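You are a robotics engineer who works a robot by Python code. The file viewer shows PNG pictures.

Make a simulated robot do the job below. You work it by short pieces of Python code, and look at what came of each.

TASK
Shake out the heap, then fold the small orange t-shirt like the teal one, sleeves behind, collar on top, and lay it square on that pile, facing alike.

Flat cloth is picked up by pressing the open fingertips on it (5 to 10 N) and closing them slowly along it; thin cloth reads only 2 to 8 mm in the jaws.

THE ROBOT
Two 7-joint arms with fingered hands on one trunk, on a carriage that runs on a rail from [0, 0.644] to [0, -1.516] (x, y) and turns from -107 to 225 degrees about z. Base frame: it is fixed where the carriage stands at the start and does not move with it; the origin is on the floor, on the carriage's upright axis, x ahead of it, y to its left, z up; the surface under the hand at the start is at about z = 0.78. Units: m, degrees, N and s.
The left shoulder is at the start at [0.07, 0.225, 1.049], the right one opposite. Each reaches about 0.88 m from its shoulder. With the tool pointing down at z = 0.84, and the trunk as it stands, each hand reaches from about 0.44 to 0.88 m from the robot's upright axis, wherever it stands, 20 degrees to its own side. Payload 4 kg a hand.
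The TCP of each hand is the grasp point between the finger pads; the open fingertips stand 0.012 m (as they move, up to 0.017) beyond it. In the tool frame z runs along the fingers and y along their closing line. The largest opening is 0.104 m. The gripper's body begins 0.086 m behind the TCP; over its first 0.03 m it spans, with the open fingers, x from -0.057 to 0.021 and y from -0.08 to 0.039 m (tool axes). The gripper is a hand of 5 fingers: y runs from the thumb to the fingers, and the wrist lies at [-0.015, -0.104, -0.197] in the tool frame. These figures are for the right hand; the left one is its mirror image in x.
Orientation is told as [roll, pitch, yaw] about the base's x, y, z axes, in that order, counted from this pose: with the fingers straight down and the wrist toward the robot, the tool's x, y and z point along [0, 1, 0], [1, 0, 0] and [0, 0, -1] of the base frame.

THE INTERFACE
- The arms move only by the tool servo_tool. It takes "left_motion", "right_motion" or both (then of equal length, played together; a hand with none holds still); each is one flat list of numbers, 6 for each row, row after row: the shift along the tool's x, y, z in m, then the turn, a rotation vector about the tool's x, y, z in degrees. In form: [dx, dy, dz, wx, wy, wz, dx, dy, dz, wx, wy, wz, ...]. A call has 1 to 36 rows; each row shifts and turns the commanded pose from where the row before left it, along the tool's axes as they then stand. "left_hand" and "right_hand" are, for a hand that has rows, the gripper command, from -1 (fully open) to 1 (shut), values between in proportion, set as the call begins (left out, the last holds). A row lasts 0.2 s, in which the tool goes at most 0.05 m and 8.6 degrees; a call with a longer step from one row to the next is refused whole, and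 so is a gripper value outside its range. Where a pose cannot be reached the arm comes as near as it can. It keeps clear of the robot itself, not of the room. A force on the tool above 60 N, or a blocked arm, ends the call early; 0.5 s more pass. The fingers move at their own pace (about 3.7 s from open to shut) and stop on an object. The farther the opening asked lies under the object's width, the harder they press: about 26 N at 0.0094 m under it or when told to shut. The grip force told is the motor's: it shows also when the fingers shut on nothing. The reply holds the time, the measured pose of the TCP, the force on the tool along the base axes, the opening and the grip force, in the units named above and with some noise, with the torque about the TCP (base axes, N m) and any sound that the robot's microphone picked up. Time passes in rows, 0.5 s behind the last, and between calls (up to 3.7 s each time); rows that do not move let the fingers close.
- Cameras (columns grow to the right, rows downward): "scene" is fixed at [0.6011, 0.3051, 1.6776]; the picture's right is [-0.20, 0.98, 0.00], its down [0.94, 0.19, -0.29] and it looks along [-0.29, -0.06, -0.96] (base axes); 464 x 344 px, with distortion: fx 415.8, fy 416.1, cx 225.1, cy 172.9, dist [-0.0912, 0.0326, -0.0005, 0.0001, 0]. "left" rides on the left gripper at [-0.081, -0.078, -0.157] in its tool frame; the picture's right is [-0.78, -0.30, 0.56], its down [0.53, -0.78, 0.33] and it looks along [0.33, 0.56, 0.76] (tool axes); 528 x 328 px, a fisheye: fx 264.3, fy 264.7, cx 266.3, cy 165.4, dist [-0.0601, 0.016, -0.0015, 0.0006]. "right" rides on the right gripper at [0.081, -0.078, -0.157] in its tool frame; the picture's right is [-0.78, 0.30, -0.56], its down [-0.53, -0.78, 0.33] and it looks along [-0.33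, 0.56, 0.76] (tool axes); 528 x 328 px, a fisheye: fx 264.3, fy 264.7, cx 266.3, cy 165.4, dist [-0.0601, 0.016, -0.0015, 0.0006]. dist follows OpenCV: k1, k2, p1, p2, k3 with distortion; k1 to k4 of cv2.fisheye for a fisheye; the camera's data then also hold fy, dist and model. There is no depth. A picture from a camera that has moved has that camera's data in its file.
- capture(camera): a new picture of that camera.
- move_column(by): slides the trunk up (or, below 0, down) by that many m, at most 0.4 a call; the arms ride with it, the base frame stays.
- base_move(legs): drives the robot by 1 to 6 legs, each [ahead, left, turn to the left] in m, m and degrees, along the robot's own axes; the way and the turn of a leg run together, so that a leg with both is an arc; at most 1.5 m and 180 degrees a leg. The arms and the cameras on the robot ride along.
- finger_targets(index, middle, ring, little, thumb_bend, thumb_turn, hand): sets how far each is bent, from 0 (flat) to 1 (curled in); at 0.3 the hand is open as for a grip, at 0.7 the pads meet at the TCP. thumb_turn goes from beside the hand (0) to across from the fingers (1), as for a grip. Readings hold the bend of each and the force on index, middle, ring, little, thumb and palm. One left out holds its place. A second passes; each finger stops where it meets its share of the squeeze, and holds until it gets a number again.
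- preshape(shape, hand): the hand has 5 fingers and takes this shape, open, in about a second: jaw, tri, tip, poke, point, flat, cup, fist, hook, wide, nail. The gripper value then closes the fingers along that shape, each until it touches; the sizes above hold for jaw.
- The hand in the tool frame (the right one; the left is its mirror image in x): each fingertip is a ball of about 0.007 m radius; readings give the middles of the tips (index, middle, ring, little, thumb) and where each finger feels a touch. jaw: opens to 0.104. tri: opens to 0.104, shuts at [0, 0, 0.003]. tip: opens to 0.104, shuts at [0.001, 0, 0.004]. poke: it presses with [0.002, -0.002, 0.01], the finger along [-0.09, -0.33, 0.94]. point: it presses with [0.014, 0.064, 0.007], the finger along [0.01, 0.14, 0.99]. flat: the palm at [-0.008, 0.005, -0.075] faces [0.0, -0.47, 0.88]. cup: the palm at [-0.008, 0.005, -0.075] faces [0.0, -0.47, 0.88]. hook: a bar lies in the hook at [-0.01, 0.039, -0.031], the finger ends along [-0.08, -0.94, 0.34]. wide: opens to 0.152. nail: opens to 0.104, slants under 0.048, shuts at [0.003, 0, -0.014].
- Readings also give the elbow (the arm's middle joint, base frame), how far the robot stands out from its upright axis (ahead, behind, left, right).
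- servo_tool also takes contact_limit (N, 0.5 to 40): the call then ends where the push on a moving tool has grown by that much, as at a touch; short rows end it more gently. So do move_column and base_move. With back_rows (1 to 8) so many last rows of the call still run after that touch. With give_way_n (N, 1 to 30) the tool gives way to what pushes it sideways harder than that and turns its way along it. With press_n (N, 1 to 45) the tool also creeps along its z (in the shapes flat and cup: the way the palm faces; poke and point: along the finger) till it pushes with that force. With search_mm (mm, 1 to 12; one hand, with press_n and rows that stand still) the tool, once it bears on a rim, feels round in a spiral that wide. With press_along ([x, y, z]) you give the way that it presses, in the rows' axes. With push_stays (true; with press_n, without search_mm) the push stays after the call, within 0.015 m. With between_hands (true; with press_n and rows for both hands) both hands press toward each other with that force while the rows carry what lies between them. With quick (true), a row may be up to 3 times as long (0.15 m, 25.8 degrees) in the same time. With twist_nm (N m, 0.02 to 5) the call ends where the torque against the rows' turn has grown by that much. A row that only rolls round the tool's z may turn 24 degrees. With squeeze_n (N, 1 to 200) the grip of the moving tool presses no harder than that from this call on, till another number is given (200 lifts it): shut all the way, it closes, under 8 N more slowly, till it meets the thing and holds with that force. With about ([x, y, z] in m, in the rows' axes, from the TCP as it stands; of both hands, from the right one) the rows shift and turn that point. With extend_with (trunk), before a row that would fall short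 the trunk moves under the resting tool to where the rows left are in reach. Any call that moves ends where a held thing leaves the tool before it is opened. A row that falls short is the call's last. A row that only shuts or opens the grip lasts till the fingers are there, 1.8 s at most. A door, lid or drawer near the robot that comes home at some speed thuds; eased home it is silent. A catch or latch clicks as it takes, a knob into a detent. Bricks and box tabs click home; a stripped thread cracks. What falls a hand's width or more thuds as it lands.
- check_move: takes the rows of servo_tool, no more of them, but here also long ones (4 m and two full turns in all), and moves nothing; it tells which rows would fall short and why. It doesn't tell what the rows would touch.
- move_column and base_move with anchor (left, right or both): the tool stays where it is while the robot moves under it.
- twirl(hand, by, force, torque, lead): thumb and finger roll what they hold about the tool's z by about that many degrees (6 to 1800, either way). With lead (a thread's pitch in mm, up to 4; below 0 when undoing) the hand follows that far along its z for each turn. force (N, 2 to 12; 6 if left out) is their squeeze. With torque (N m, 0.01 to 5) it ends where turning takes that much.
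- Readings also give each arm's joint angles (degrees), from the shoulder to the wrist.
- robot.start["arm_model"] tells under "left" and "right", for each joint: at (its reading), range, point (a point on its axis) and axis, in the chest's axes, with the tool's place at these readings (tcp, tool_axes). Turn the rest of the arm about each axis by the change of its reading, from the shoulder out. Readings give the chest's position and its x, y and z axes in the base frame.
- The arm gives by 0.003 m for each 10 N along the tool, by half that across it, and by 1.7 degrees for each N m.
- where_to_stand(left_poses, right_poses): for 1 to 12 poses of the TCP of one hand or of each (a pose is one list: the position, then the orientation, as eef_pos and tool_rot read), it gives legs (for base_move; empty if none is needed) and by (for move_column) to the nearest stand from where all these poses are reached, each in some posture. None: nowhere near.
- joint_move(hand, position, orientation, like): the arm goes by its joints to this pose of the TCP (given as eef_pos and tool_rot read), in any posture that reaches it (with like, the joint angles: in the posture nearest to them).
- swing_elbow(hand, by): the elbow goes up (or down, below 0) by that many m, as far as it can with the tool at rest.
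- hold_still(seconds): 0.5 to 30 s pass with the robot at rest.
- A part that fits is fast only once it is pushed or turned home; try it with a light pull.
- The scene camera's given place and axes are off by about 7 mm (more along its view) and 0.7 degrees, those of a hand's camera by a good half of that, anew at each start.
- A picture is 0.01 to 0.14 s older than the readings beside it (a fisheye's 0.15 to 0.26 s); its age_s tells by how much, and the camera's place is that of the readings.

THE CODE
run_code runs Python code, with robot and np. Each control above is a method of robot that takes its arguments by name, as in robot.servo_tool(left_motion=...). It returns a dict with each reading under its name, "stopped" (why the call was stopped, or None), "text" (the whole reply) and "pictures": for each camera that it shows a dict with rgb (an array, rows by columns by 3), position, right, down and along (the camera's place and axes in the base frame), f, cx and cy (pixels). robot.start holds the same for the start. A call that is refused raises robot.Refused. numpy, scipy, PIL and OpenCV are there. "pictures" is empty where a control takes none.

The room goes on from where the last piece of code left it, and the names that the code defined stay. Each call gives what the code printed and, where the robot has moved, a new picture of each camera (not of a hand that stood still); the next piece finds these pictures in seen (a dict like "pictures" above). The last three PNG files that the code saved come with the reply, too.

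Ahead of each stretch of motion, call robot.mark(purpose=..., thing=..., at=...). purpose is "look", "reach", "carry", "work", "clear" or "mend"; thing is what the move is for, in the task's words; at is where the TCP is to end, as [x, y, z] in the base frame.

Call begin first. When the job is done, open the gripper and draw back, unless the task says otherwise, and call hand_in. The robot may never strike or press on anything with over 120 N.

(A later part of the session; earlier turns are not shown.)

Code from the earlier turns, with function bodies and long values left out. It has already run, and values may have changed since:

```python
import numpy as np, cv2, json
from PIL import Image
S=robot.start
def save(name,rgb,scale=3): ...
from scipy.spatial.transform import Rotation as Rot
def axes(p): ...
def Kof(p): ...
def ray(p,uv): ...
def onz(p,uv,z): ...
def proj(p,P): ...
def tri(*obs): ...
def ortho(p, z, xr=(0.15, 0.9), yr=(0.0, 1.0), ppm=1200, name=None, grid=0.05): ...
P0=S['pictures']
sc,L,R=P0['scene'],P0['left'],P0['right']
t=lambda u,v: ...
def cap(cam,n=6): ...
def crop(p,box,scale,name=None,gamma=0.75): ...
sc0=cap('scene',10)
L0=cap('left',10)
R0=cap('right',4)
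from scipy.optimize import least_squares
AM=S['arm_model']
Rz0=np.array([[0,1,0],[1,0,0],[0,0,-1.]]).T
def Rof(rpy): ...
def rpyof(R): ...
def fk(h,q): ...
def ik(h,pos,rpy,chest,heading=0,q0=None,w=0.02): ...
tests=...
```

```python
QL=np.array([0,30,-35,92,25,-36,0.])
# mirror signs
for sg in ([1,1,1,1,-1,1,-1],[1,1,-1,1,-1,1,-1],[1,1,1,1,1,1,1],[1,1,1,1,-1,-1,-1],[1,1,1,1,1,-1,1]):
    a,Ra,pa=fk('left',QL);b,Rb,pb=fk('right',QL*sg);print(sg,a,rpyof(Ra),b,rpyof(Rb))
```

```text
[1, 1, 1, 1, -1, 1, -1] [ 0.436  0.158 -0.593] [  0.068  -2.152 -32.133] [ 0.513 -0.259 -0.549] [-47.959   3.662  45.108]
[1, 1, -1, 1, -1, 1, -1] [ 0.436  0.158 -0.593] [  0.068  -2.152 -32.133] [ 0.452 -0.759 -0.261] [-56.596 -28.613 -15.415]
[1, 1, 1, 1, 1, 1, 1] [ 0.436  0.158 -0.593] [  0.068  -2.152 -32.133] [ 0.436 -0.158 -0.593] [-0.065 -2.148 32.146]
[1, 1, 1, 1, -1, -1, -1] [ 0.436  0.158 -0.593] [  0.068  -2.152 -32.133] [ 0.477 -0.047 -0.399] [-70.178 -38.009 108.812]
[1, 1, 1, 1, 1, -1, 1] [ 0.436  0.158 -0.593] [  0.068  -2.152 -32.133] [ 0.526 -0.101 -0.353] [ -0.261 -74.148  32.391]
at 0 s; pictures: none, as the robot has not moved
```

```python
BY=0.35
path=[([0.41,0.49,0.79],[0,0,-35]),([0.45,0.5,0.95],[0,-10,-30]),([0.52,0.5,1.12],[0,-25,-25]),([0.56,0.52,1.28],[0,-35,-20]),([0.62,0.52,1.28],[0,-35,-20]),([0.66,0.52,1.2],[0,-35,-20]),([0.5,0.52,1.0],[0,-20,-20]),([0.30,0.52,0.80],[0,0,-20])]
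for dz in (0.15,0.22,0.3):
    print('dz',dz);q=QL
    for p,r in path:
        q,e,ea,pts,mg=ik('left',p,r,np.array([0,BY,1.049+dz]),q0=q)
        print(p,r,'err %.3f %.1f marg %.0f'%(e,ea,mg),q.round(0),'elb',pts[3])
path=[([0.342,0.312,0.79],[0,0,37]),([0.45,0.3,0.95],[0,-10,30]),([0.52,0.28,1.12],[0,-25,25]),([0.56,0.26,1.28],[0,-35,20]),([0.62,0.26,1.28],[0,-35,20]),([0.66,0.26,1.2],[0,-35,20]),([0.5,0.26,1.0],[0,-20,20]),([0.30,0.26,0.80],[0,0,20])]
for dz in (0.15,0.22,0.3):
    print('dz',dz);q=QL
    for p,r in path:
        q,e,ea,pts,mg=ik('right',p,r,np.array([0,BY,1.049+dz]),q0=q)
        print(p,r,'err %.3f %.1f marg %.0f'%(e,ea,mg),q.round(0),'elb',pts[3])
for a,b in [((343,222),(351,214)),((323,250),(351,186)),((348,240),(339,210)),((286,265),(372,131)),((240.5,178),(477,182)),((272,169),(458,218)),((272,183),(449,186)),((311,250),(364,158)),((316,209),(394,213)),((237,228),(432,129))]:
    print(a,b,tri((sc0,a),(L0,b)))
```

```text
dz 0.15
[0.41, 0.49, 0.79] [0, 0, -35] err 0.000 0.0 marg 18 [ 13.  47. -44. 126.  29. -62.  22.] elb [0.137 0.815 0.967]
[0.45, 0.5, 0.95] [0, -10, -30] err 0.000 0.0 marg 7 [ 44.  62. -55. 137.  41. -63.  42.] elb [0.2   0.867 1.08 ]
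[0.52, 0.5, 1.12] [0, -25, -25] err 0.000 0.0 marg 11 [ 78.  63. -65. 133.  51. -60.  51.] elb [0.236 0.871 1.173]
[0.56, 0.52, 1.28] [0, -35, -20] err 0.000 0.0 marg 23 [ 99.  60. -64. 121.  61. -64.  48.] elb [0.253 0.86  1.237]
[0.62, 0.52, 1.28] [0, -35, -20] err 0.000 0.0 marg 34 [ 96.  54. -64. 110.  59. -60.  42.] elb [0.284 0.838 1.229]
[0.66, 0.52, 1.2] [0, -35, -20] err 0.000 0.0 marg 36 [ 81.  52. -60. 108.  49. -54.  40.] elb [0.294 0.83  1.173]
[0.5, 0.52, 1.0] [0, -20, -20] err 0.000 0.0 marg 8 [ 53.  64. -60. 136.  32. -60.  56.] elb [0.205 0.874 1.109]
[0.3, 0.52, 0.8] [0, 0, -20] err 0.000 0.0 marg 0 [  5.  63. -58. 144.   2. -66.  59.] elb [0.096 0.869 1.029]
dz 0.22
[0.41, 0.49, 0.79] [0, 0, -35] err 0.000 0.0 marg 28 [  9.  44. -47. 116.  24. -52.  21.] elb [0.124 0.803 1.021]
[0.45, 0.5, 0.95] [0, -10, -30] err 0.000 0.0 marg 12 [ 33.  60. -56. 132.  29. -55.  42.] elb [0.18  0.86  1.118]
[0.52, 0.5, 1.12] [0, -25, -25] err 0.000 0.0 marg 10 [ 60.  63. -59. 134.  38. -57.  51.] elb [0.223 0.869 1.191]
[0.56, 0.52, 1.28] [0, -35, -20] err 0.000 0.0 marg 17 [ 86.  63. -63. 127.  50. -60.  52.] elb [0.242 0.869 1.267]
[0.62, 0.52, 1.28] [0, -35, -20] err 0.000 0.0 marg 28 [ 84.  56. -61. 116.  50. -56.  45.] elb [0.274 0.847 1.256]
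[0.66, 0.52, 1.2] [0, -35, -20] err 0.000 0.0 marg 34 [ 67.  51. -55. 110.  40. -50.  42.] elb [0.282 0.831 1.193]
[0.5, 0.52, 1.0] [0, -20, -20] err 0.000 0.0 marg 12 [ 33.  60. -51. 132.  20. -56.  53.] elb [0.181 0.862 1.122]
[0.3, 0.52, 0.8] [0, 0, -20] err 0.000 0.0 marg 12 [  1.  58. -60. 132.  -6. -57.  60.] elb [0.082 0.855 1.075]
dz 0.3
[0.41, 0.49, 0.79] [0, 0, -35] err 0.000 0.0 marg 42 [  5.  38. -47. 102.  20. -41.  15.] elb [0.109 0.774 1.075]
[0.45, 0.5, 0.95] [0, -10, -30] err 0.000 0.0 marg 21 [ 18.  53. -51. 123.  20. -48.  36.] elb [0.148 0.839 1.148]
[0.52, 0.5, 1.12] [0, -25, -25] err 0.000 0.0 marg 13 [ 38.  59. -50. 131.  25. -52.  48.] elb [0.197 0.858 1.207]
[0.56, 0.52, 1.28] [0, -35, -20] err 0.000 0.0 marg 13 [ 65.  63. -55. 131.  36. -56.  54.] elb [0.229 0.87  1.288]
[0.62, 0.52, 1.28] [0, -35, -20] err 0.000 0.0 marg 25 [ 67.  56. -56. 119.  38. -52.  47.] elb [0.261 0.849 1.28 ]
[0.66, 0.52, 1.2] [0, -35, -20] err 0.000 0.0 marg 34 [ 51.  49. -48. 110.  30. -45.  40.] elb [0.262 0.82  1.211]
[0.5, 0.52, 1.0] [0, -20, -20] err 0.000 0.0 marg 20 [ 18.  54. -46. 124.   9. -47.  49.] elb [0.149 0.841 1.152]
[0.3, 0.52, 0.8] [0, 0, -20] err 0.000 0.0 marg 27 [ -2.  52. -62. 117. -13. -47.  63.] elb [0.072 0.831 1.125]
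dz 0.15
[0.342, 0.312, 0.79] [0, 0, 37] err 0.000 0.0 marg 13 [ 16.  35. -61. 131.  11. -73.  35.] elb [ 0.158 -0.058  0.925]
[0.45, 0.3, 0.95] [0, -10, 30] err 0.000 0.0 marg 10 [ 55.  42. -69. 134.  31. -76.  54.] elb [ 0.29  -0.09   1.052]
[0.52, 0.28, 1.12] [0, -25, 25] err 0.000 0.0 marg 12 [ 87.  49. -75. 132.  43. -68.  64.] elb [ 0.308 -0.119  1.194]
[0.56, 0.26, 1.28] [0, -35, 20] err 0.000 0.0 marg 23 [105.  48. -72. 121.  54. -69.  60.] elb [ 0.303 -0.113  1.269]
[0.62, 0.26, 1.28] [0, -35, 20] err 0.000 0.0 marg 35 [100.  43. -70. 109.  52. -65.  53.] elb [ 0.326 -0.093  1.252]
[0.66, 0.26, 1.2] [0, -35, 20] err 0.000 0.0 marg 37 [ 85.  41. -66. 107.  41. -59.  51.] elb [ 0.337 -0.085  1.185]
[0.5, 0.26, 1.0] [0, -20, 20] err 0.000 0.0 marg 9 [ 65.  50. -73. 135.  25. -72.  66.] elb [ 0.285 -0.121  1.103]
[0.3, 0.26, 0.8] [0, 0, 20] err 0.000 0.0 marg 3 [  3.  40. -58. 141.  -4. -81.  49.] elb [ 0.095 -0.083  0.93 ]
dz 0.22
[0.342, 0.312, 0.79] [0, 0, 37] err 0.000 0.0 marg 23 [  6.  33. -57. 121.   5. -62.  29.] elb [ 0.114 -0.044  0.977]
[0.45, 0.3, 0.95] [0, -10, 30] err 0.000 0.0 marg 15 [ 36.  40. -62. 129.  20. -71.  45.] elb [ 0.239 -0.078  1.054]
[0.52, 0.28, 1.12] [0, -25, 25] err 0.000 0.0 marg 11 [ 70.  48. -71. 133.  30. -67.  62.] elb [ 0.298 -0.116  1.191]
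[0.56, 0.26, 1.28] [0, -35, 20] err 0.000 0.0 marg 17 [ 94.  49. -72. 127.  43. -67.  64.] elb [ 0.304 -0.121  1.293]
[0.62, 0.26, 1.28] [0, -35, 20] err 0.000 0.0 marg 29 [ 89.  45. -69. 115.  42. -63.  56.] elb [ 0.324 -0.102  1.274]
[0.66, 0.26, 1.2] [0, -35, 20] err 0.000 0.0 marg 34 [ 72.  41. -62. 110.  31. -57.  51.] elb [ 0.328 -0.085  1.196]
[0.5, 0.26, 1.0] [0, -20, 20] err 0.000 0.0 marg 13 [ 42.  46. -62. 131.  13. -68.  57.] elb [ 0.242 -0.107  1.089]
[0.3, 0.26, 0.8] [0, 0, 20] err 0.000 0.0 marg 14 [ -0.  41. -60. 130. -10. -69.  52.] elb [ 0.079 -0.084  1.   ]
dz 0.3
[0.342, 0.312, 0.79] [0, 0, 37] err 0.000 0.0 marg 37 [  5.  30. -60. 107.   1. -49.  31.] elb [ 0.104 -0.032  1.049]
[0.45, 0.3, 0.95] [0, -10, 30] err 0.000 0.0 marg 23 [ 22.  36. -58. 121.  11. -61.  39.] elb [ 0.188 -0.063  1.09 ]
[0.52, 0.28, 1.12] [0, -25, 25] err 0.000 0.0 marg 14 [ 44.  44. -58. 130.  17. -64.  52.] elb [ 0.255 -0.099  1.171]
[0.56, 0.26, 1.28] [0, -35, 20] err 0.000 0.0 marg 14 [ 75.  49. -67. 130.  28. -67.  64.] elb [ 0.3   -0.121  1.296]
[0.62, 0.26, 1.28] [0, -35, 20] err 0.000 0.0 marg 26 [ 73.  45. -64. 118.  29. -61.  57.] elb [ 0.316 -0.102  1.285]
[0.66, 0.26, 1.2] [0, -35, 20] err 0.000 0.0 marg 35 [ 56.  38. -55. 109.  20. -53.  48.] elb [ 0.305 -0.074  1.204]
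[0.5, 0.26, 1.0] [0, -20, 20] err 0.000 0.0 marg 21 [ 23.  40. -53. 123.   3. -59.  49.] elb [ 0.185 -0.082  1.104]
[0.3, 0.26, 0.8] [0, 0, 20] err 0.000 0.0 marg 29 [ -3.  38. -61. 115. -15. -56.  56.] elb [ 0.067 -0.069  1.069]
(343, 222) (351, 214) (array([0.402, 0.506, 0.834]), [0.0065, 0.0065])
(323, 250) (351, 186) (array([0.46 , 0.486, 0.79 ]), [0.0025, 0.0025])
(348, 240) (339, 210) (array([0.43 , 0.529, 0.799]), [0.0073, 0.0073])
(286, 265) (372, 131) (array([0.51 , 0.405, 0.831]), [0.0068, 0.0068])
(240.5, 178) (477, 182) (array([0.336, 0.283, 0.785]), [0.0032, 0.0032])
(272, 169) (458, 218) (array([0.305, 0.349, 0.795]), [0.0026, 0.0026])
(272, 183) (449, 186) (array([0.351, 0.349, 0.848]), [0.0054, 0.0054])
(311, 250) (364, 158) (array([0.471, 0.445, 0.841]), [0.0095, 0.0095])
(316, 209) (394, 213) (array([0.375, 0.449, 0.802]), [0.0107, 0.0107])
(237, 228) (432, 129) (array([0.454, 0.301, 0.808]), [0.0007, 0.0007])
at 0 s; pictures: none, as the robot has not moved
```

```python
last=S
def show(r,hands=('left','right')):
    global last
    last=r
    print('t',r['t'],'stopped',r['stopped'],'base',r['robot x, y, heading'],'chest z',r['chest position'][2])
    for h in hands:
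        print(' ',h,r[h+'_eef_pos'],r[h+'_tool_rot'],'F',r[h+'_ft_force'],'open',r[h+'_opening'],'grip',r[h+'_grip_force'],'ff',r[h+'_finger forces'],'\n     q',r[h+'_joint angles'],'elb',r[h+'_elbow'])
    for ln in r['text'].split('\n'):
        if not any(ln.startswith(k) for k in ('left_','right_','t:','trunk travel','robot x','stands out','chest')): print('  >',ln)
    return r
pl=[0.39,0.49-BY,0.99];pr=[0.34,0.30-BY,0.99]
ql=ik('left',pl,[0,0,-35],np.array([0,0,1.349]),q0=QL);qr=ik('right',pr,[0,0,37],np.array([0,0,1.349]),q0=QL)
print(ql,qr)
robot.mark(purpose='reach',thing='orange t-shirt heap',at=[0.39,0.49,0.99])
show(robot.move_column(by=0.3))
Lup=cap('left',4)
show(robot.joint_move(hand='left',position=pl,orientation=[0,0,-35],like=[float(x) for x in ql[0]]))
```

```text
(array([ 21.779,  54.402, -50.766, 134.591,  31.707, -65.331,  32.049]), np.float64(3.257124167611374e-05), np.float64(0.004789416537705166), array([[0.07 , 0.155, 1.349],
       [0.07 , 0.225, 1.349],
       [0.092, 0.308, 1.294],
       [0.16 , 0.492, 1.158],
       [0.219, 0.406, 1.159],
       [0.313, 0.212, 1.187],
       [0.34 , 0.193, 1.143]]), np.float64(9.408999423882477)) (array([ 27.588,  40.168, -66.58 , 138.302,  17.621, -78.845,  42.719]), np.float64(4.4271847184407245e-05), np.float64(0.005737690789163273), array([[ 0.07 , -0.155,  1.349],
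       [ 0.07 , -0.225,  1.349],
       [ 0.106, -0.291,  1.28 ],
       [ 0.203, -0.43 ,  1.112],
       [ 0.232, -0.331,  1.126],
       [ 0.266, -0.125,  1.187],
       [ 0.292, -0.105,  1.143]]), np.float64(5.6979477339346545))
t 4.2 stopped None base [-0.0031, -0.0008, 0.1] chest z 1.3493
  left [0.3586, 0.5117, 1.378] [0.0, 0.2, -0.1] F [0.0, -0.1, -0.1] open 0.1037 grip 0.0 ff [0.0, 0.0, 0.0, 0.1, 0.1, 0.0] 
     q [-46.7, 82.1, 96.6, 108.1, 93.3, -102.7, 10.5] elb [0.049, 0.565, 1.333]
  right [0.52, 0.0316, 1.3605] [0.0, 0.0, 0.0] F [-0.1, 0.1, 0.2] open 0.1037 grip 0.0 ff [0.0, 0.0, 0.1, 0.0, 0.1, 0.0] 
     q [107.4, 13.6, -73.6, 96.4, -108.1, 103.0, -102.0] elb [0.388, -0.286, 1.455]
t 9.1 stopped None base [-0.0031, -0.0008, 0.1] chest z 1.3492
  left [0.3899, 0.1402, 0.9905] [0.2, 0.1, -34.9] F [-0.1, 0.1, -0.1] open 0.1037 grip 0.0 ff [0.1, 0.0, 0.1, 0.1, 0.0, 0.0] 
     q [21.2, 54.0, -50.1, 134.7, 31.5, -65.9, 31.7] elb [0.159, 0.491, 1.156]
  right [0.5196, 0.0314, 1.3613] [0.0, 0.0, 0.1] F [-0.2, 0.3, -0.1] open 0.1037 grip 0.0 ff [0.0, 0.0, 0.0, 0.1, 0.1, 0.0] 
     q [107.5, 13.6, -73.6, 96.3, -108.1, 103.0, -102.1] elb [0.388, -0.286, 1.455]
at 9 s; pictures: scene, right, left
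```

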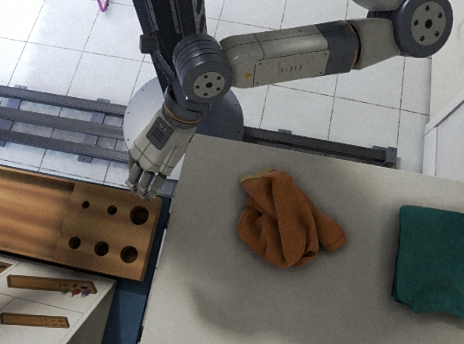

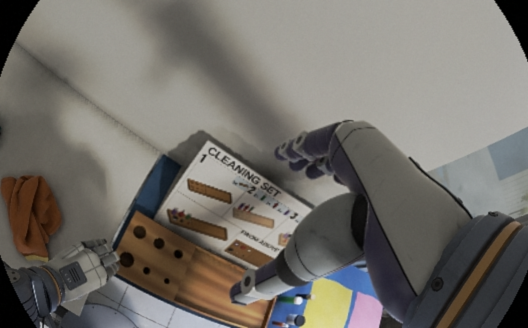

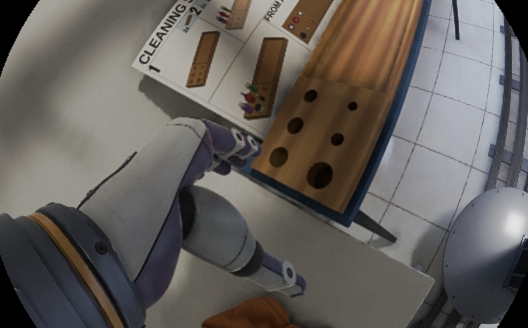

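```python
print('sign top',tri((R0,(297.5,50)),(seen['right'],(206,141)),(seen['left'],(132,67))))
pr=[0.35,0.29-BY,1.0]
qr=ik('right',pr,[0,0,37],np.array([0,0,1.349]),q0=QL)
q0=np.array(last['right_joint angles'])
for s in np.linspace(0,1,11):
    a,Ra,pts=fk('right',q0+(qr[0]-q0)*s);print(round(s,1),a+[0,0,1.349],rpyof(Ra).round(0),pts[3]+[0,0,1.349])
ortho(Lup,0.80,name='a.png',xr=(0.1,0.9),yr=(0.1,1.1))
```

```text
sign top (array([0.754, 0.056, 1.042]), [0.0045, 0.0015, 0.0036])
0.0 [0.52  0.031 1.362] [ 0. -0. -0.] [ 0.388 -0.286  1.455]
0.1 [0.468 0.099 1.315] [24. 17.  5.] [ 0.396 -0.303  1.41 ]
0.2 [0.409 0.148 1.316] [53. 38. 14.] [ 0.397 -0.319  1.365]
0.3 [0.374 0.172 1.35 ] [96. 58. 40.] [ 0.391 -0.335  1.321]
0.4 [0.38  0.17  1.389] [167.  58.  94.] [ 0.379 -0.351  1.279]
0.5 [0.422 0.149 1.402] [-148.   36.  121.] [ 0.36  -0.366  1.24 ]
0.6 [0.475 0.115 1.369] [-120.    7.  124.] [ 0.336 -0.382  1.205]
0.7 [0.511 0.076 1.29 ] [-93. -18. 113.] [ 0.307 -0.396  1.175]
0.8 [0.505 0.033 1.184] [-56. -31.  86.] [ 0.275 -0.411  1.15 ]
0.9 [ 0.448 -0.011  1.078] [-20. -23.  56.] [ 0.241 -0.425  1.132]
1.0 [ 0.35 -0.06  1.  ] [ 0.  0. 37.] [ 0.205 -0.438  1.12 ]
at 9 s; pictures: a.png
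```

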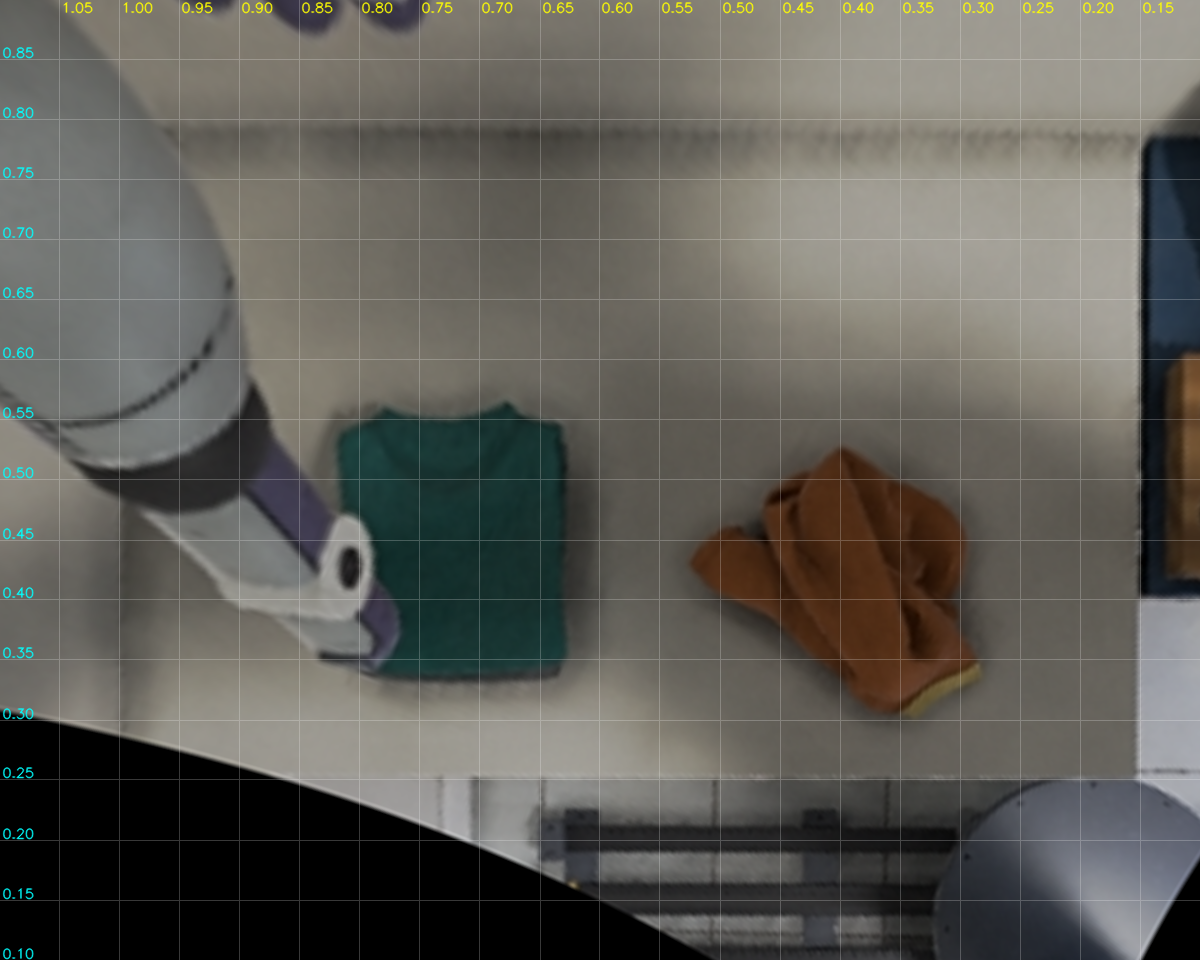

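```python
robot.mark(purpose='reach',thing='orange t-shirt heap',at=[0.35,0.29,1.0])
show(robot.joint_move(hand='right',position=pr,orientation=[0,0,37],like=[float(x) for x in qr[0]]))
show(robot.base_move(legs=[[0,BY,0]]))
sc1=cap('scene',4);L1=cap('left',6);R1=cap('right',6)
save('a.png',L1['rgb']);save('b.png',R1['rgb'])
```

```text
t 13.6 stopped None base [-0.0031, -0.0008, 0.1] chest z 1.3497
  left [0.3899, 0.1401, 0.9902] [0.2, 0.1, -34.9] F [-0.3, 0.2, -0.1] open 0.1037 grip 0.2 ff [0.0, 0.0, 0.0, 0.0, 0.0, 0.0] 
     q [21.1, 53.9, -50.1, 134.6, 31.4, -65.9, 31.7] elb [0.159, 0.491, 1.156]
  right [0.3495, -0.0605, 0.9998] [0.0, -0.1, 37.0] F [-0.2, 0.0, 0.2] open 0.1038 grip 0.0 ff [0.0, 0.1, 0.1, 0.0, 0.1, 0.0] 
     q [26.9, 41.3, -62.5, 138.7, 20.8, -78.8, 40.1] elb [0.199, -0.436, 1.116]
t 16.6 stopped None base [-0.0, 0.3453, -0.0] chest z 1.3497
  left [0.39, 0.4875, 0.9899] [0.1, 0.0, -34.7] F [-0.3, -0.3, 0.1] open 0.1037 grip 0.1 ff [0.1, 0.1, 0.0, 0.1, 0.0, 0.0] 
     q [21.0, 54.0, -50.1, 134.5, 31.4, -65.6, 31.7] elb [0.157, 0.838, 1.156]
  right [0.3509, 0.2874, 0.9998] [-0.1, -0.1, 37.3] F [0.1, 0.2, -0.1] open 0.1038 grip 0.0 ff [0.0, 0.0, 0.0, 0.0, 0.1, 0.1] 
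     q [27.0, 41.2, -62.5, 138.6, 20.8, -78.8, 40.0] elb [0.202, -0.088, 1.115]
at 17 s; pictures: scene, right, left, a.png, b.png
```

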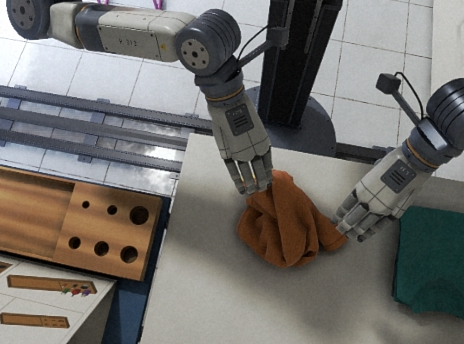

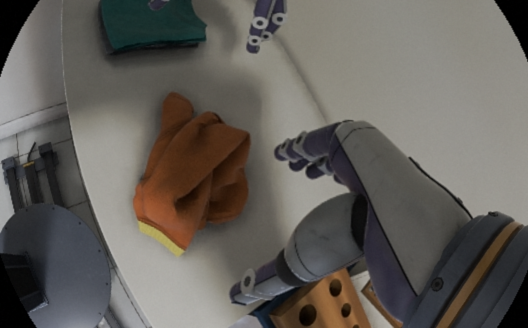

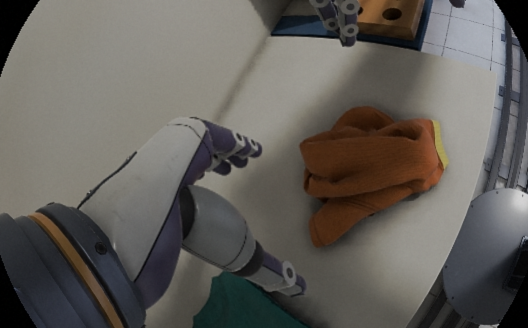

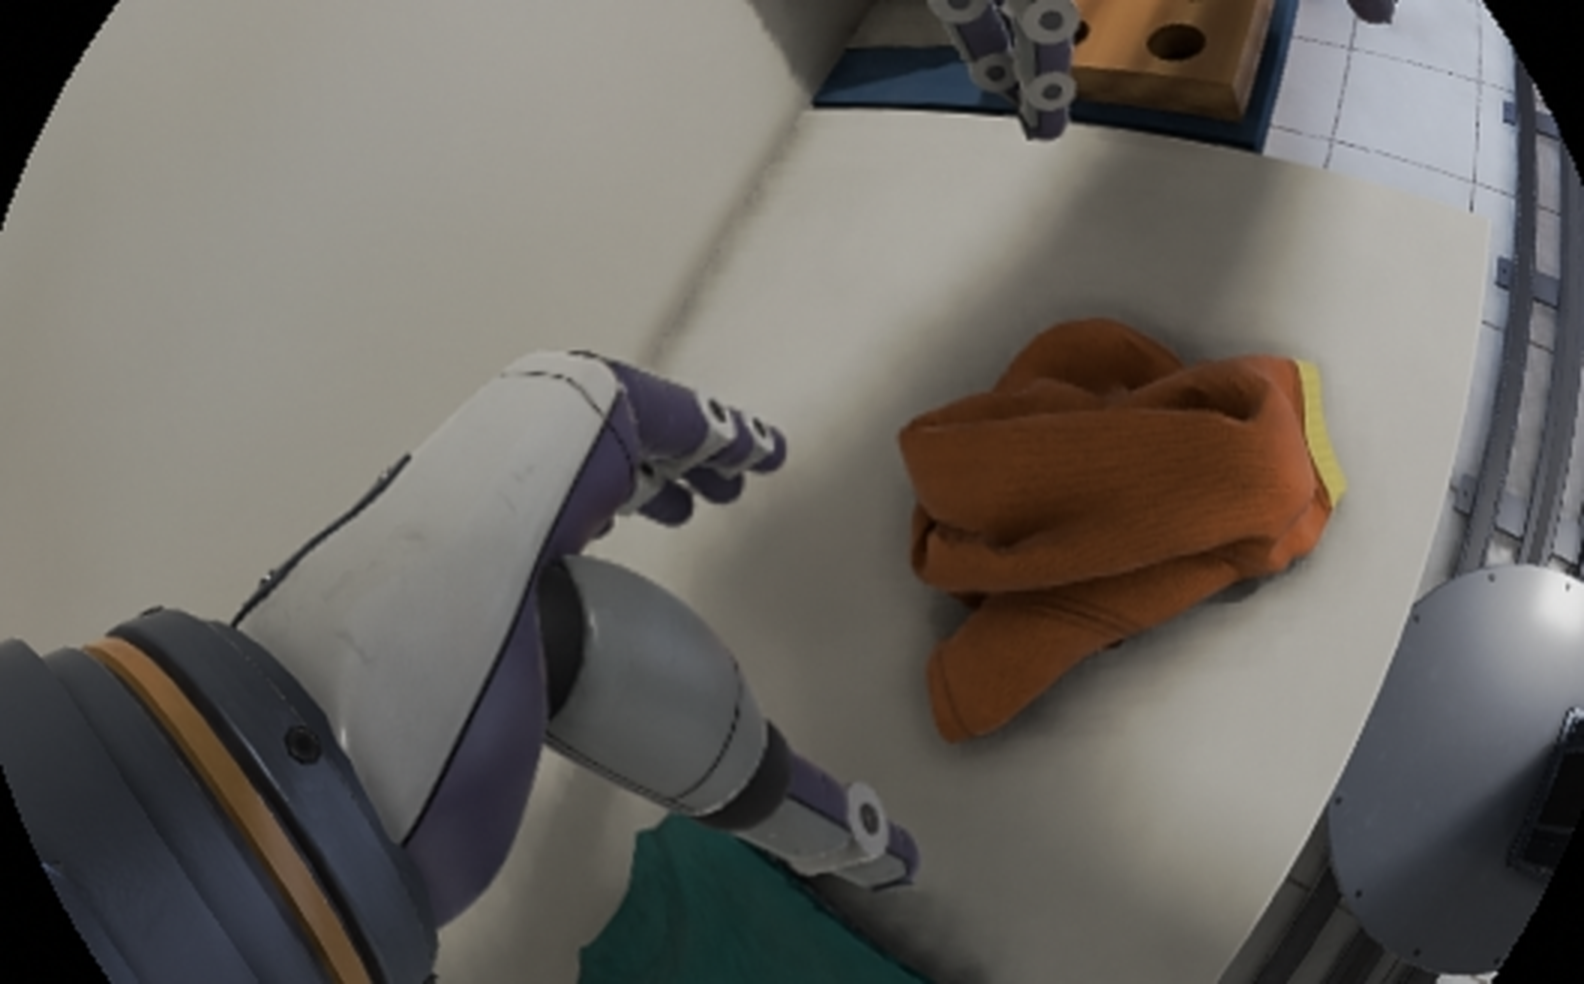

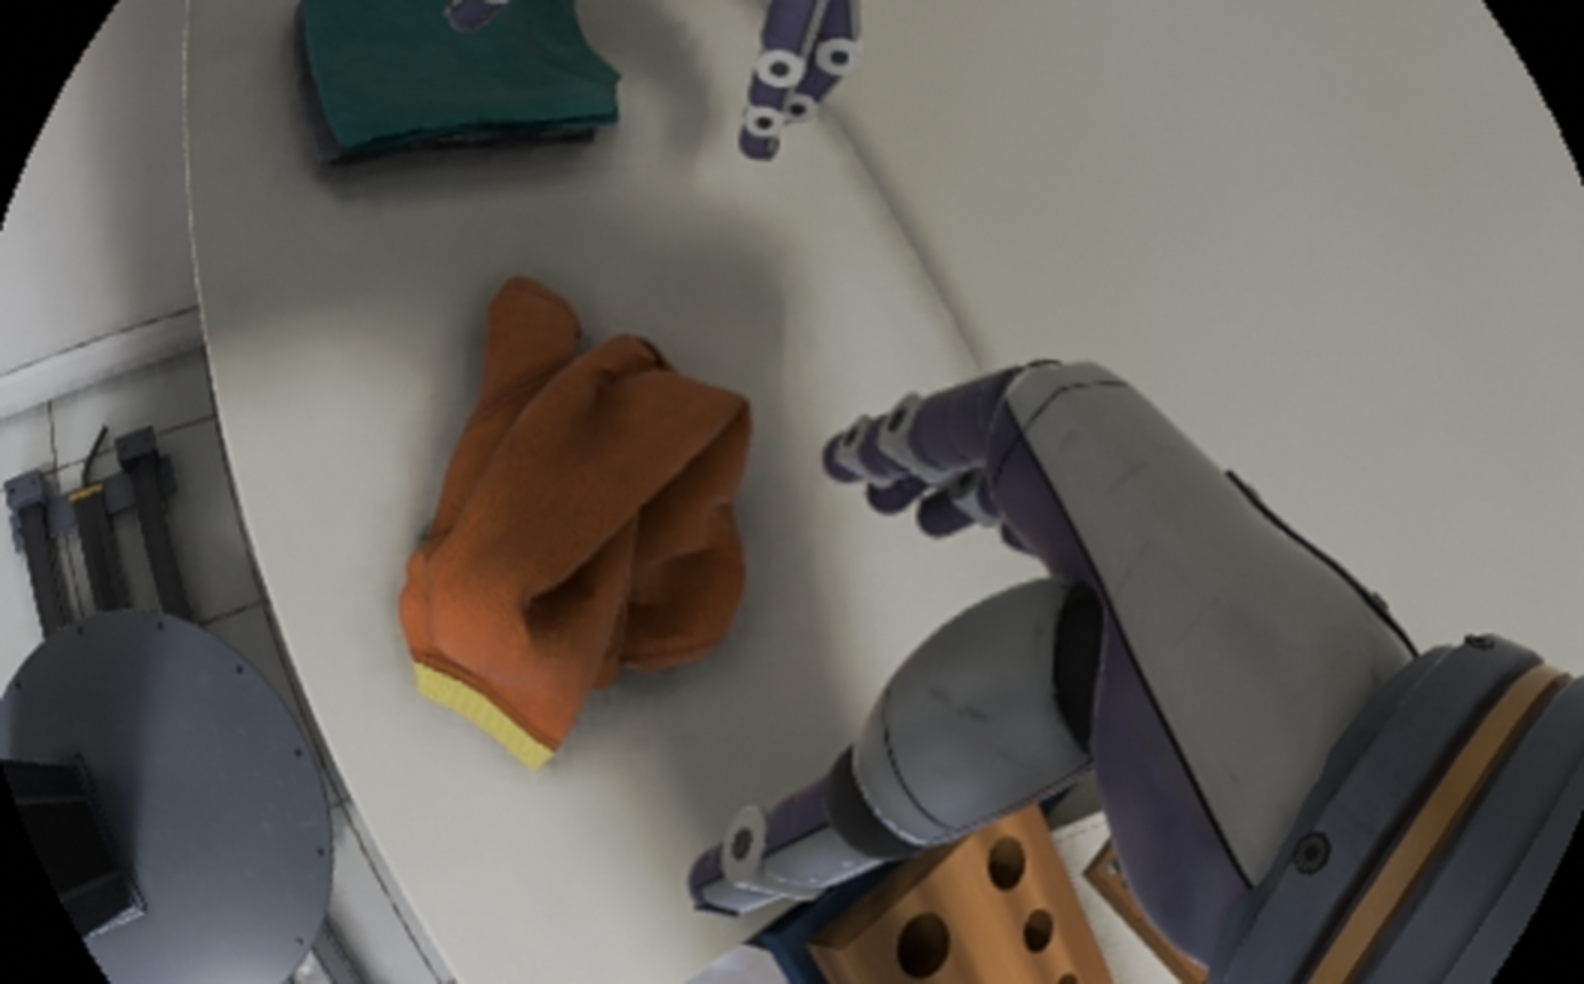

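```python
crop(R1,(120,80,265,265),6,'a.png',0.65);crop(L1,(288,95,460,258),6,'b.png',0.65)
```

```text
at 17 s; pictures: a.png, b.png
```

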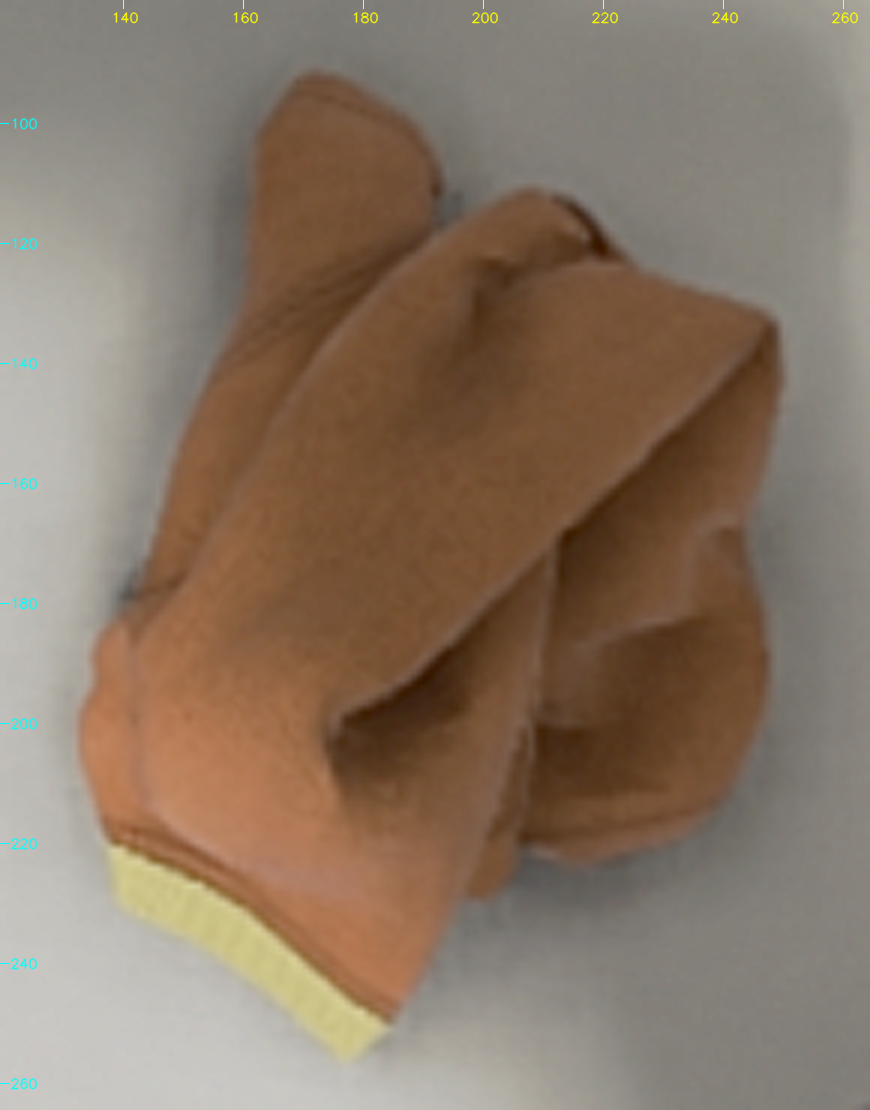

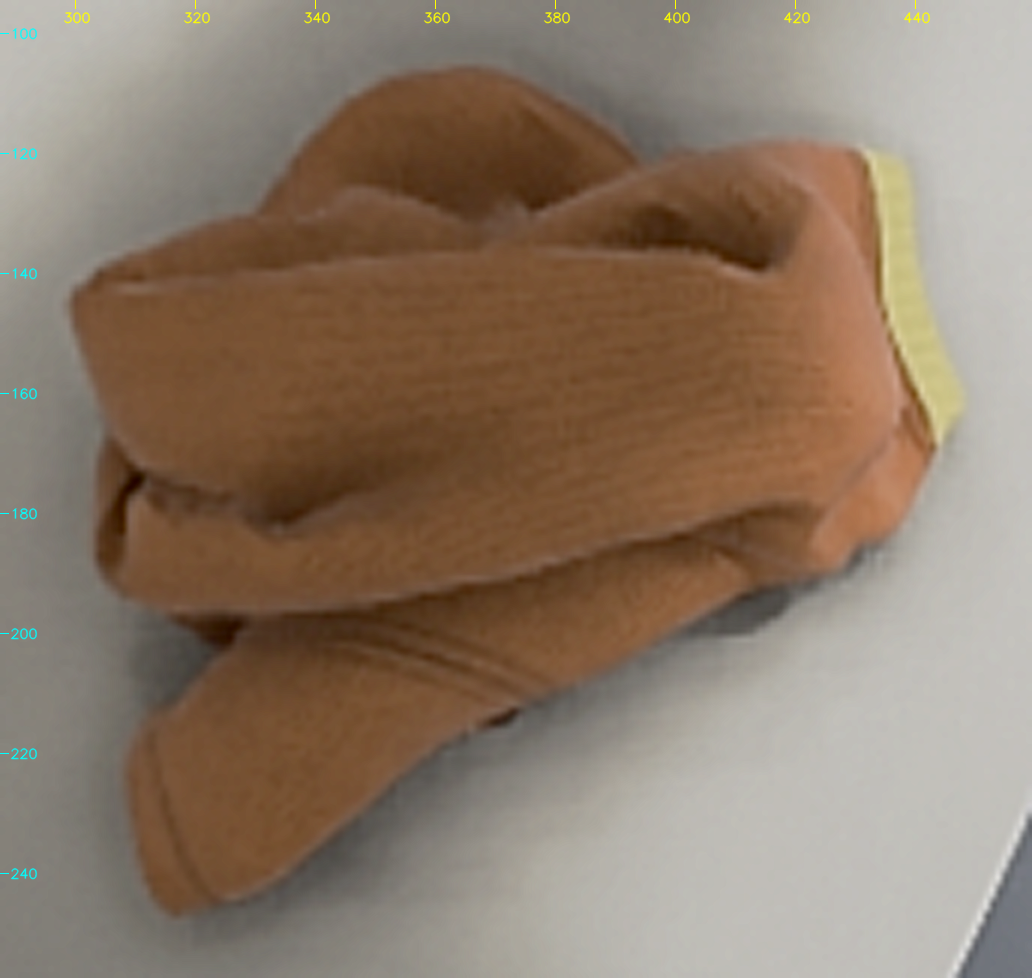

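```python
print('sleeve tip',tri((L1,(316,246)),(R1,(172,92)),(L0,(339,210))))
print('seam',tri((L1,(376,209)),(R1,(157,138)),(L0,(394,213))))
print('collar R outer',tri((L1,(438,120)),(R1,(177,256)),(L0,(477,182))))
print('collar R inner',tri((L1,(432,119.5)),(R1,(184.5,250)),(L0,(474,176))))
print('collar L',tri((L1,(444,168)),(R1,(137,220)),(L0,(458,218))))
print('far peak',tri((L1,(299,143)),(R1,(247,132)),(L0,(371,130))))
print('pit',tri((L1,(415,140)),(R1,(174,201)),(L0,(449,186))))
print('table corner',tri((L1,t(1490,218)),(sc0,t(568,399))),onz(L1,t(1490,218),0.78))
print('table far corner',tri((L1,t(812,105)),(L0,t(1180,38)),(R0,t(585,300))))
print('teal near right',tri((R1,t(342,147)),(Lup,proj(Lup,[0.35,0.628,0.80])[0])))
print('teal far right',tri((R1,t(617,113)),(L0,t(815,568)),(Lup,proj(Lup,[0.545,0.632,0.80])[0])))
print('teal neck right',tri((R1,t(620,75)),(L0,t(755,575)),(Lup,proj(Lup,[0.563,0.677,0.80])[0])))
a=ortho(L1,0.795,xr=(0.25,0.56),yr=(0.24,0.58),ppm=2200);b=ortho(R1,0.795,xr=(0.25,0.56),yr=(0.24,0.58),ppm=2200)
Image.fromarray(((np.hstack([a,b])/255.)**0.7*255).astype(np.uint8)).save('a.png')
```

```text
sleeve tip (array([0.433, 0.522, 0.785]), [0.0033, 0.002, 0.0026])
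seam (array([0.369, 0.436, 0.808]), [0.002, 0.0008, 0.0022])
collar R outer (array([0.336, 0.27 , 0.772]), [0.0035, 0.0024, 0.0056])
collar R inner (array([0.347, 0.273, 0.777]), [0.0018, 0.0026, 0.0033])
collar L (array([0.304, 0.34 , 0.774]), [0.002, 0.0013, 0.0026])
far peak (array([0.509, 0.398, 0.834]), [0.0014, 0.0007, 0.0014])
pit (array([0.35 , 0.339, 0.833]), [0.0016, 0.0009, 0.0022])
table corner (array([0.252, 0.147, 0.783]), [0.0026, 0.0026]) [[0.249 0.142 0.78 ]]
table far corner (array([0.801, 0.128, 0.772]), [0.0018, 0.0039, 0.0026])
teal near right (array([0.347, 0.628, 0.801]), [0.0028, 0.0028])
teal far right (array([0.54 , 0.629, 0.807]), [0.0019, 0.0035, 0.0024])
teal neck right (array([0.561, 0.675, 0.804]), [0.0005, 0.0011, 0.0007])
at 17 s; pictures: a.png
```

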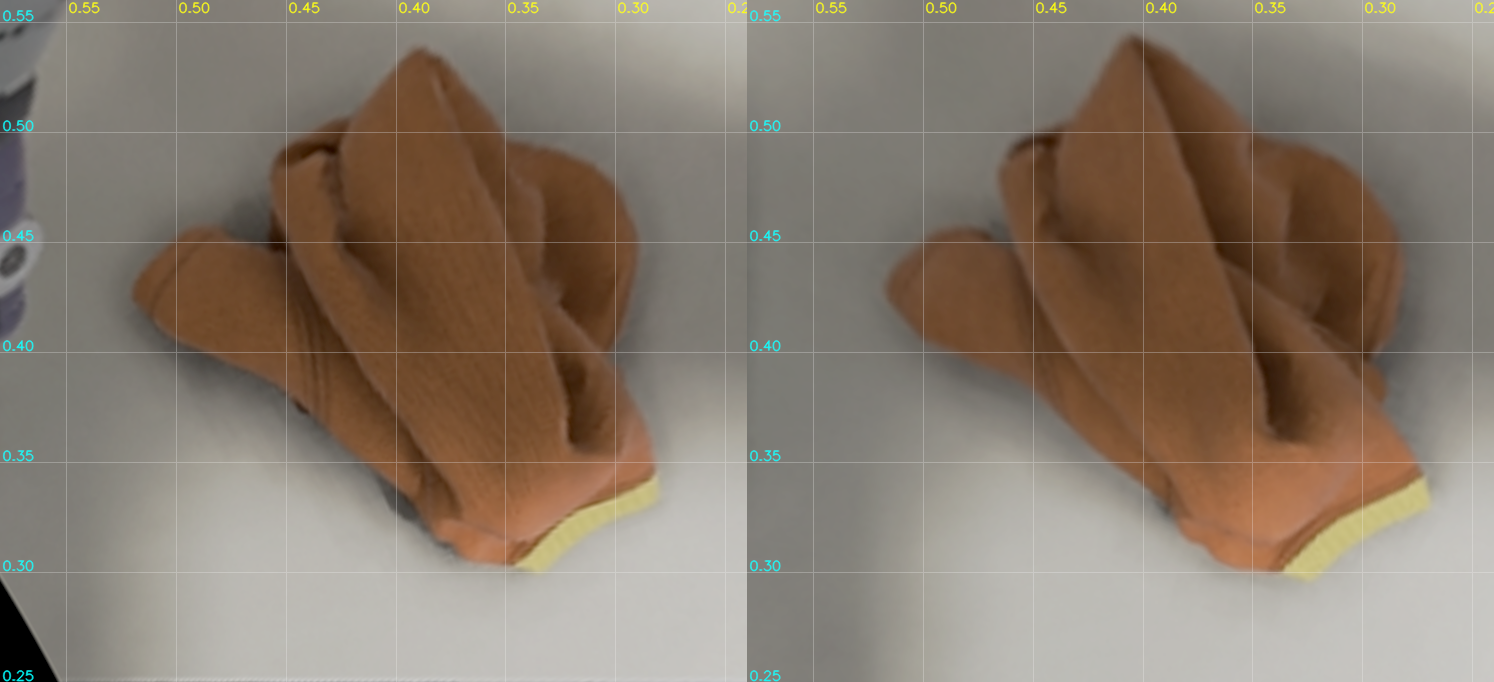

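```python
from scipy.interpolate import PchipInterpolator
def G(w): return float(np.clip(1-2*w/0.104,-1,1))
def cur(h): return np.array(last[h+'_eef_pos'],float),np.array(last[h+'_tool_rot'],float)
def torows(poses):
    rows=[]
    for (p0,R0_),(p1,R1_) in zip(poses[:-1],poses[1:]):
        rows+=list(R0_.T@(p1-p0))+list(Rot.from_matrix(R0_.T@R1_).as_rotvec(degrees=True))
    return [round(float(x),6) for x in rows]
def plan(way,step=0.04,ang=7.5,n=None,ease=True,start=None):
    """way: {hand:[(pos,rpy),...]} with equally many points; returns {hand:[(p,R)...]} on one smooth time base"""
    hs=list(way);V={}
    for h in hs:
        p,r=(start[h] if start else cur(h))
        V[h]=np.array([np.r_[p,r]]+[np.r_[a,b] for a,b in way[h]],float)
    m=len(V[hs[0]])
    seg=np.array([max(max(np.linalg.norm(V[h][i+1,:3]-V[h][i,:3])/step,np.degrees(Rot.from_matrix(Rof(V[h][i,3:]).T@Rof(V[h][i+1,3:])).magnitude())/ang) for h in hs) for i in range(m-1)])+1e-3
    T=np.r_[0,np.cumsum(seg)];I={h:PchipInterpolator(T,V[h]) for h in hs}
    N=n or max(1,int(np.ceil(T[-1])))
    while True:
        w=np.ones(N)
        if ease and N>=4: w[0]=w[-1]=0.45; w[1]=w[-2]=0.85
        s=np.r_[0,np.cumsum(w)]/w.sum()*T[-1]
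        out={h:[(v[:3],Rof(v[3:])) for v in I[h](s)] for h in hs}
        ok=True
        for h in hs:
            r=np.array(torows(out[h])).reshape(-1,6)
            if np.linalg.norm(r[:,:3],axis=1).max()>min(0.0495,step*1.2) or np.linalg.norm(r[:,3:],axis=1).max()>8.5: ok=False
        if ok: return out
        N+=1
def go(way,grip=None,step=0.04,ang=7.5,n=None,hold=0,check=False,ease=True,quiet=False,**kw):
    out=plan(way,step,ang,n,ease);rows={h:torows(out[h])+[0.]*6*hold for h in out}
    N=len(next(iter(rows.values())))//6
    if check:
        print(N,'rows',robot.check_move(**{h+'_motion':rows[h][:216] for h in rows})['text']);return out
    for i in range(0,N,36):
        a={h+'_motion':rows[h][6*i:6*i+216] for h in rows}
        if grip:
            for h in grip:a[h+'_hand']=grip[h]
        r=robot.servo_tool(**a,**kw)
        if r['stopped']:break
    return show(r,hands=tuple(way))
def still(hands,n,grip=None,**kw):
    a={h+'_motion':[0.]*6*n for h in hands}
    if grip:
        for h in grip:a[h+'_hand']=grip[h]
    return show(robot.servo_tool(**a,**kw),hands=hands)
W={'left':[([0.395,0.474,0.90],[0,0,-25]),([0.395,0.472,0.835],[0,0,-25])],'right':[([0.333,0.296,0.90],[0,0,30]),([0.333,0.296,0.835],[0,0,30])]}
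go(W,check=True)
robot.mark(purpose='reach',thing='orange t-shirt: sleeve and collar',at=[0.395,0.472,0.79])
go(W,grip={'left':G(0.06),'right':G(0.045)},step=0.025)
L2=cap('left',3);R2=cap('right',3)
save('a.png',L2['rgb'],2);save('b.png',R2['rgb'],2)
print(last['left_fingertips'],last['right_fingertips'])
```

```text
5 rows every row is in reach
left fingertips at the last pose, as now bent (base frame): [[0.445, 0.442, 0.832], [0.453, 0.457, 0.831], [0.461, 0.472, 0.835], [0.465, 0.487, 0.854], [0.341, 0.497, 0.833]]
right fingertips at the last pose, as now bent (base frame): [[0.38, 0.331, 0.832], [0.389, 0.316, 0.831], [0.398, 0.302, 0.835], [0.404, 0.288, 0.854], [0.282, 0.267, 0.833]]
t 18.4 stopped None base [-0.0, 0.3453, -0.0] chest z 1.3504
  left [0.3949, 0.4722, 0.8351] [-0.1, 0.1, -25.2] F [-0.1, 0.3, 0.0] open 0.0589 grip 0.1 ff [0.1, 0.0, 0.0, 0.0, 0.0, 0.0] 
     q [9.1, 41.6, -55.2, 112.8, 7.8, -52.1, 39.8] elb [0.122, 0.785, 1.09]
  right [0.3327, 0.297, 0.8352] [0.0, 0.0, 29.9] F [0.1, 0.0, 0.2] open 0.0458 grip 0.0 ff [0.0, 0.1, 0.1, 0.0, 0.1, 0.0] 
     q [12.3, 36.7, -70.1, 116.7, -3.8, -59.3, 49.8] elb [0.139, -0.066, 1.075]
  > left joints allow a turn about the tool's z of: [250.0, -110.0]
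  > right joints allow a turn about the tool's z of: [110.0, -270.0]
[[-0.0063, 0.0364, 0.0038], [0.0114, 0.0371, 0.0043], [0.0276, 0.0378, 0.0002], [0.0418, 0.0403, -0.0122], [0.0, -0.0376, 0.0027]] [[0.0067, 0.0286, 0.0039], [-0.0103, 0.0304, 0.0029], [-0.0274, 0.0296, -0.0001], [-0.042, 0.0317, -0.0124], [-0.0001, -0.0299, 0.0031]]
at 18 s; pictures: scene, right, left, a.png, b.png
```

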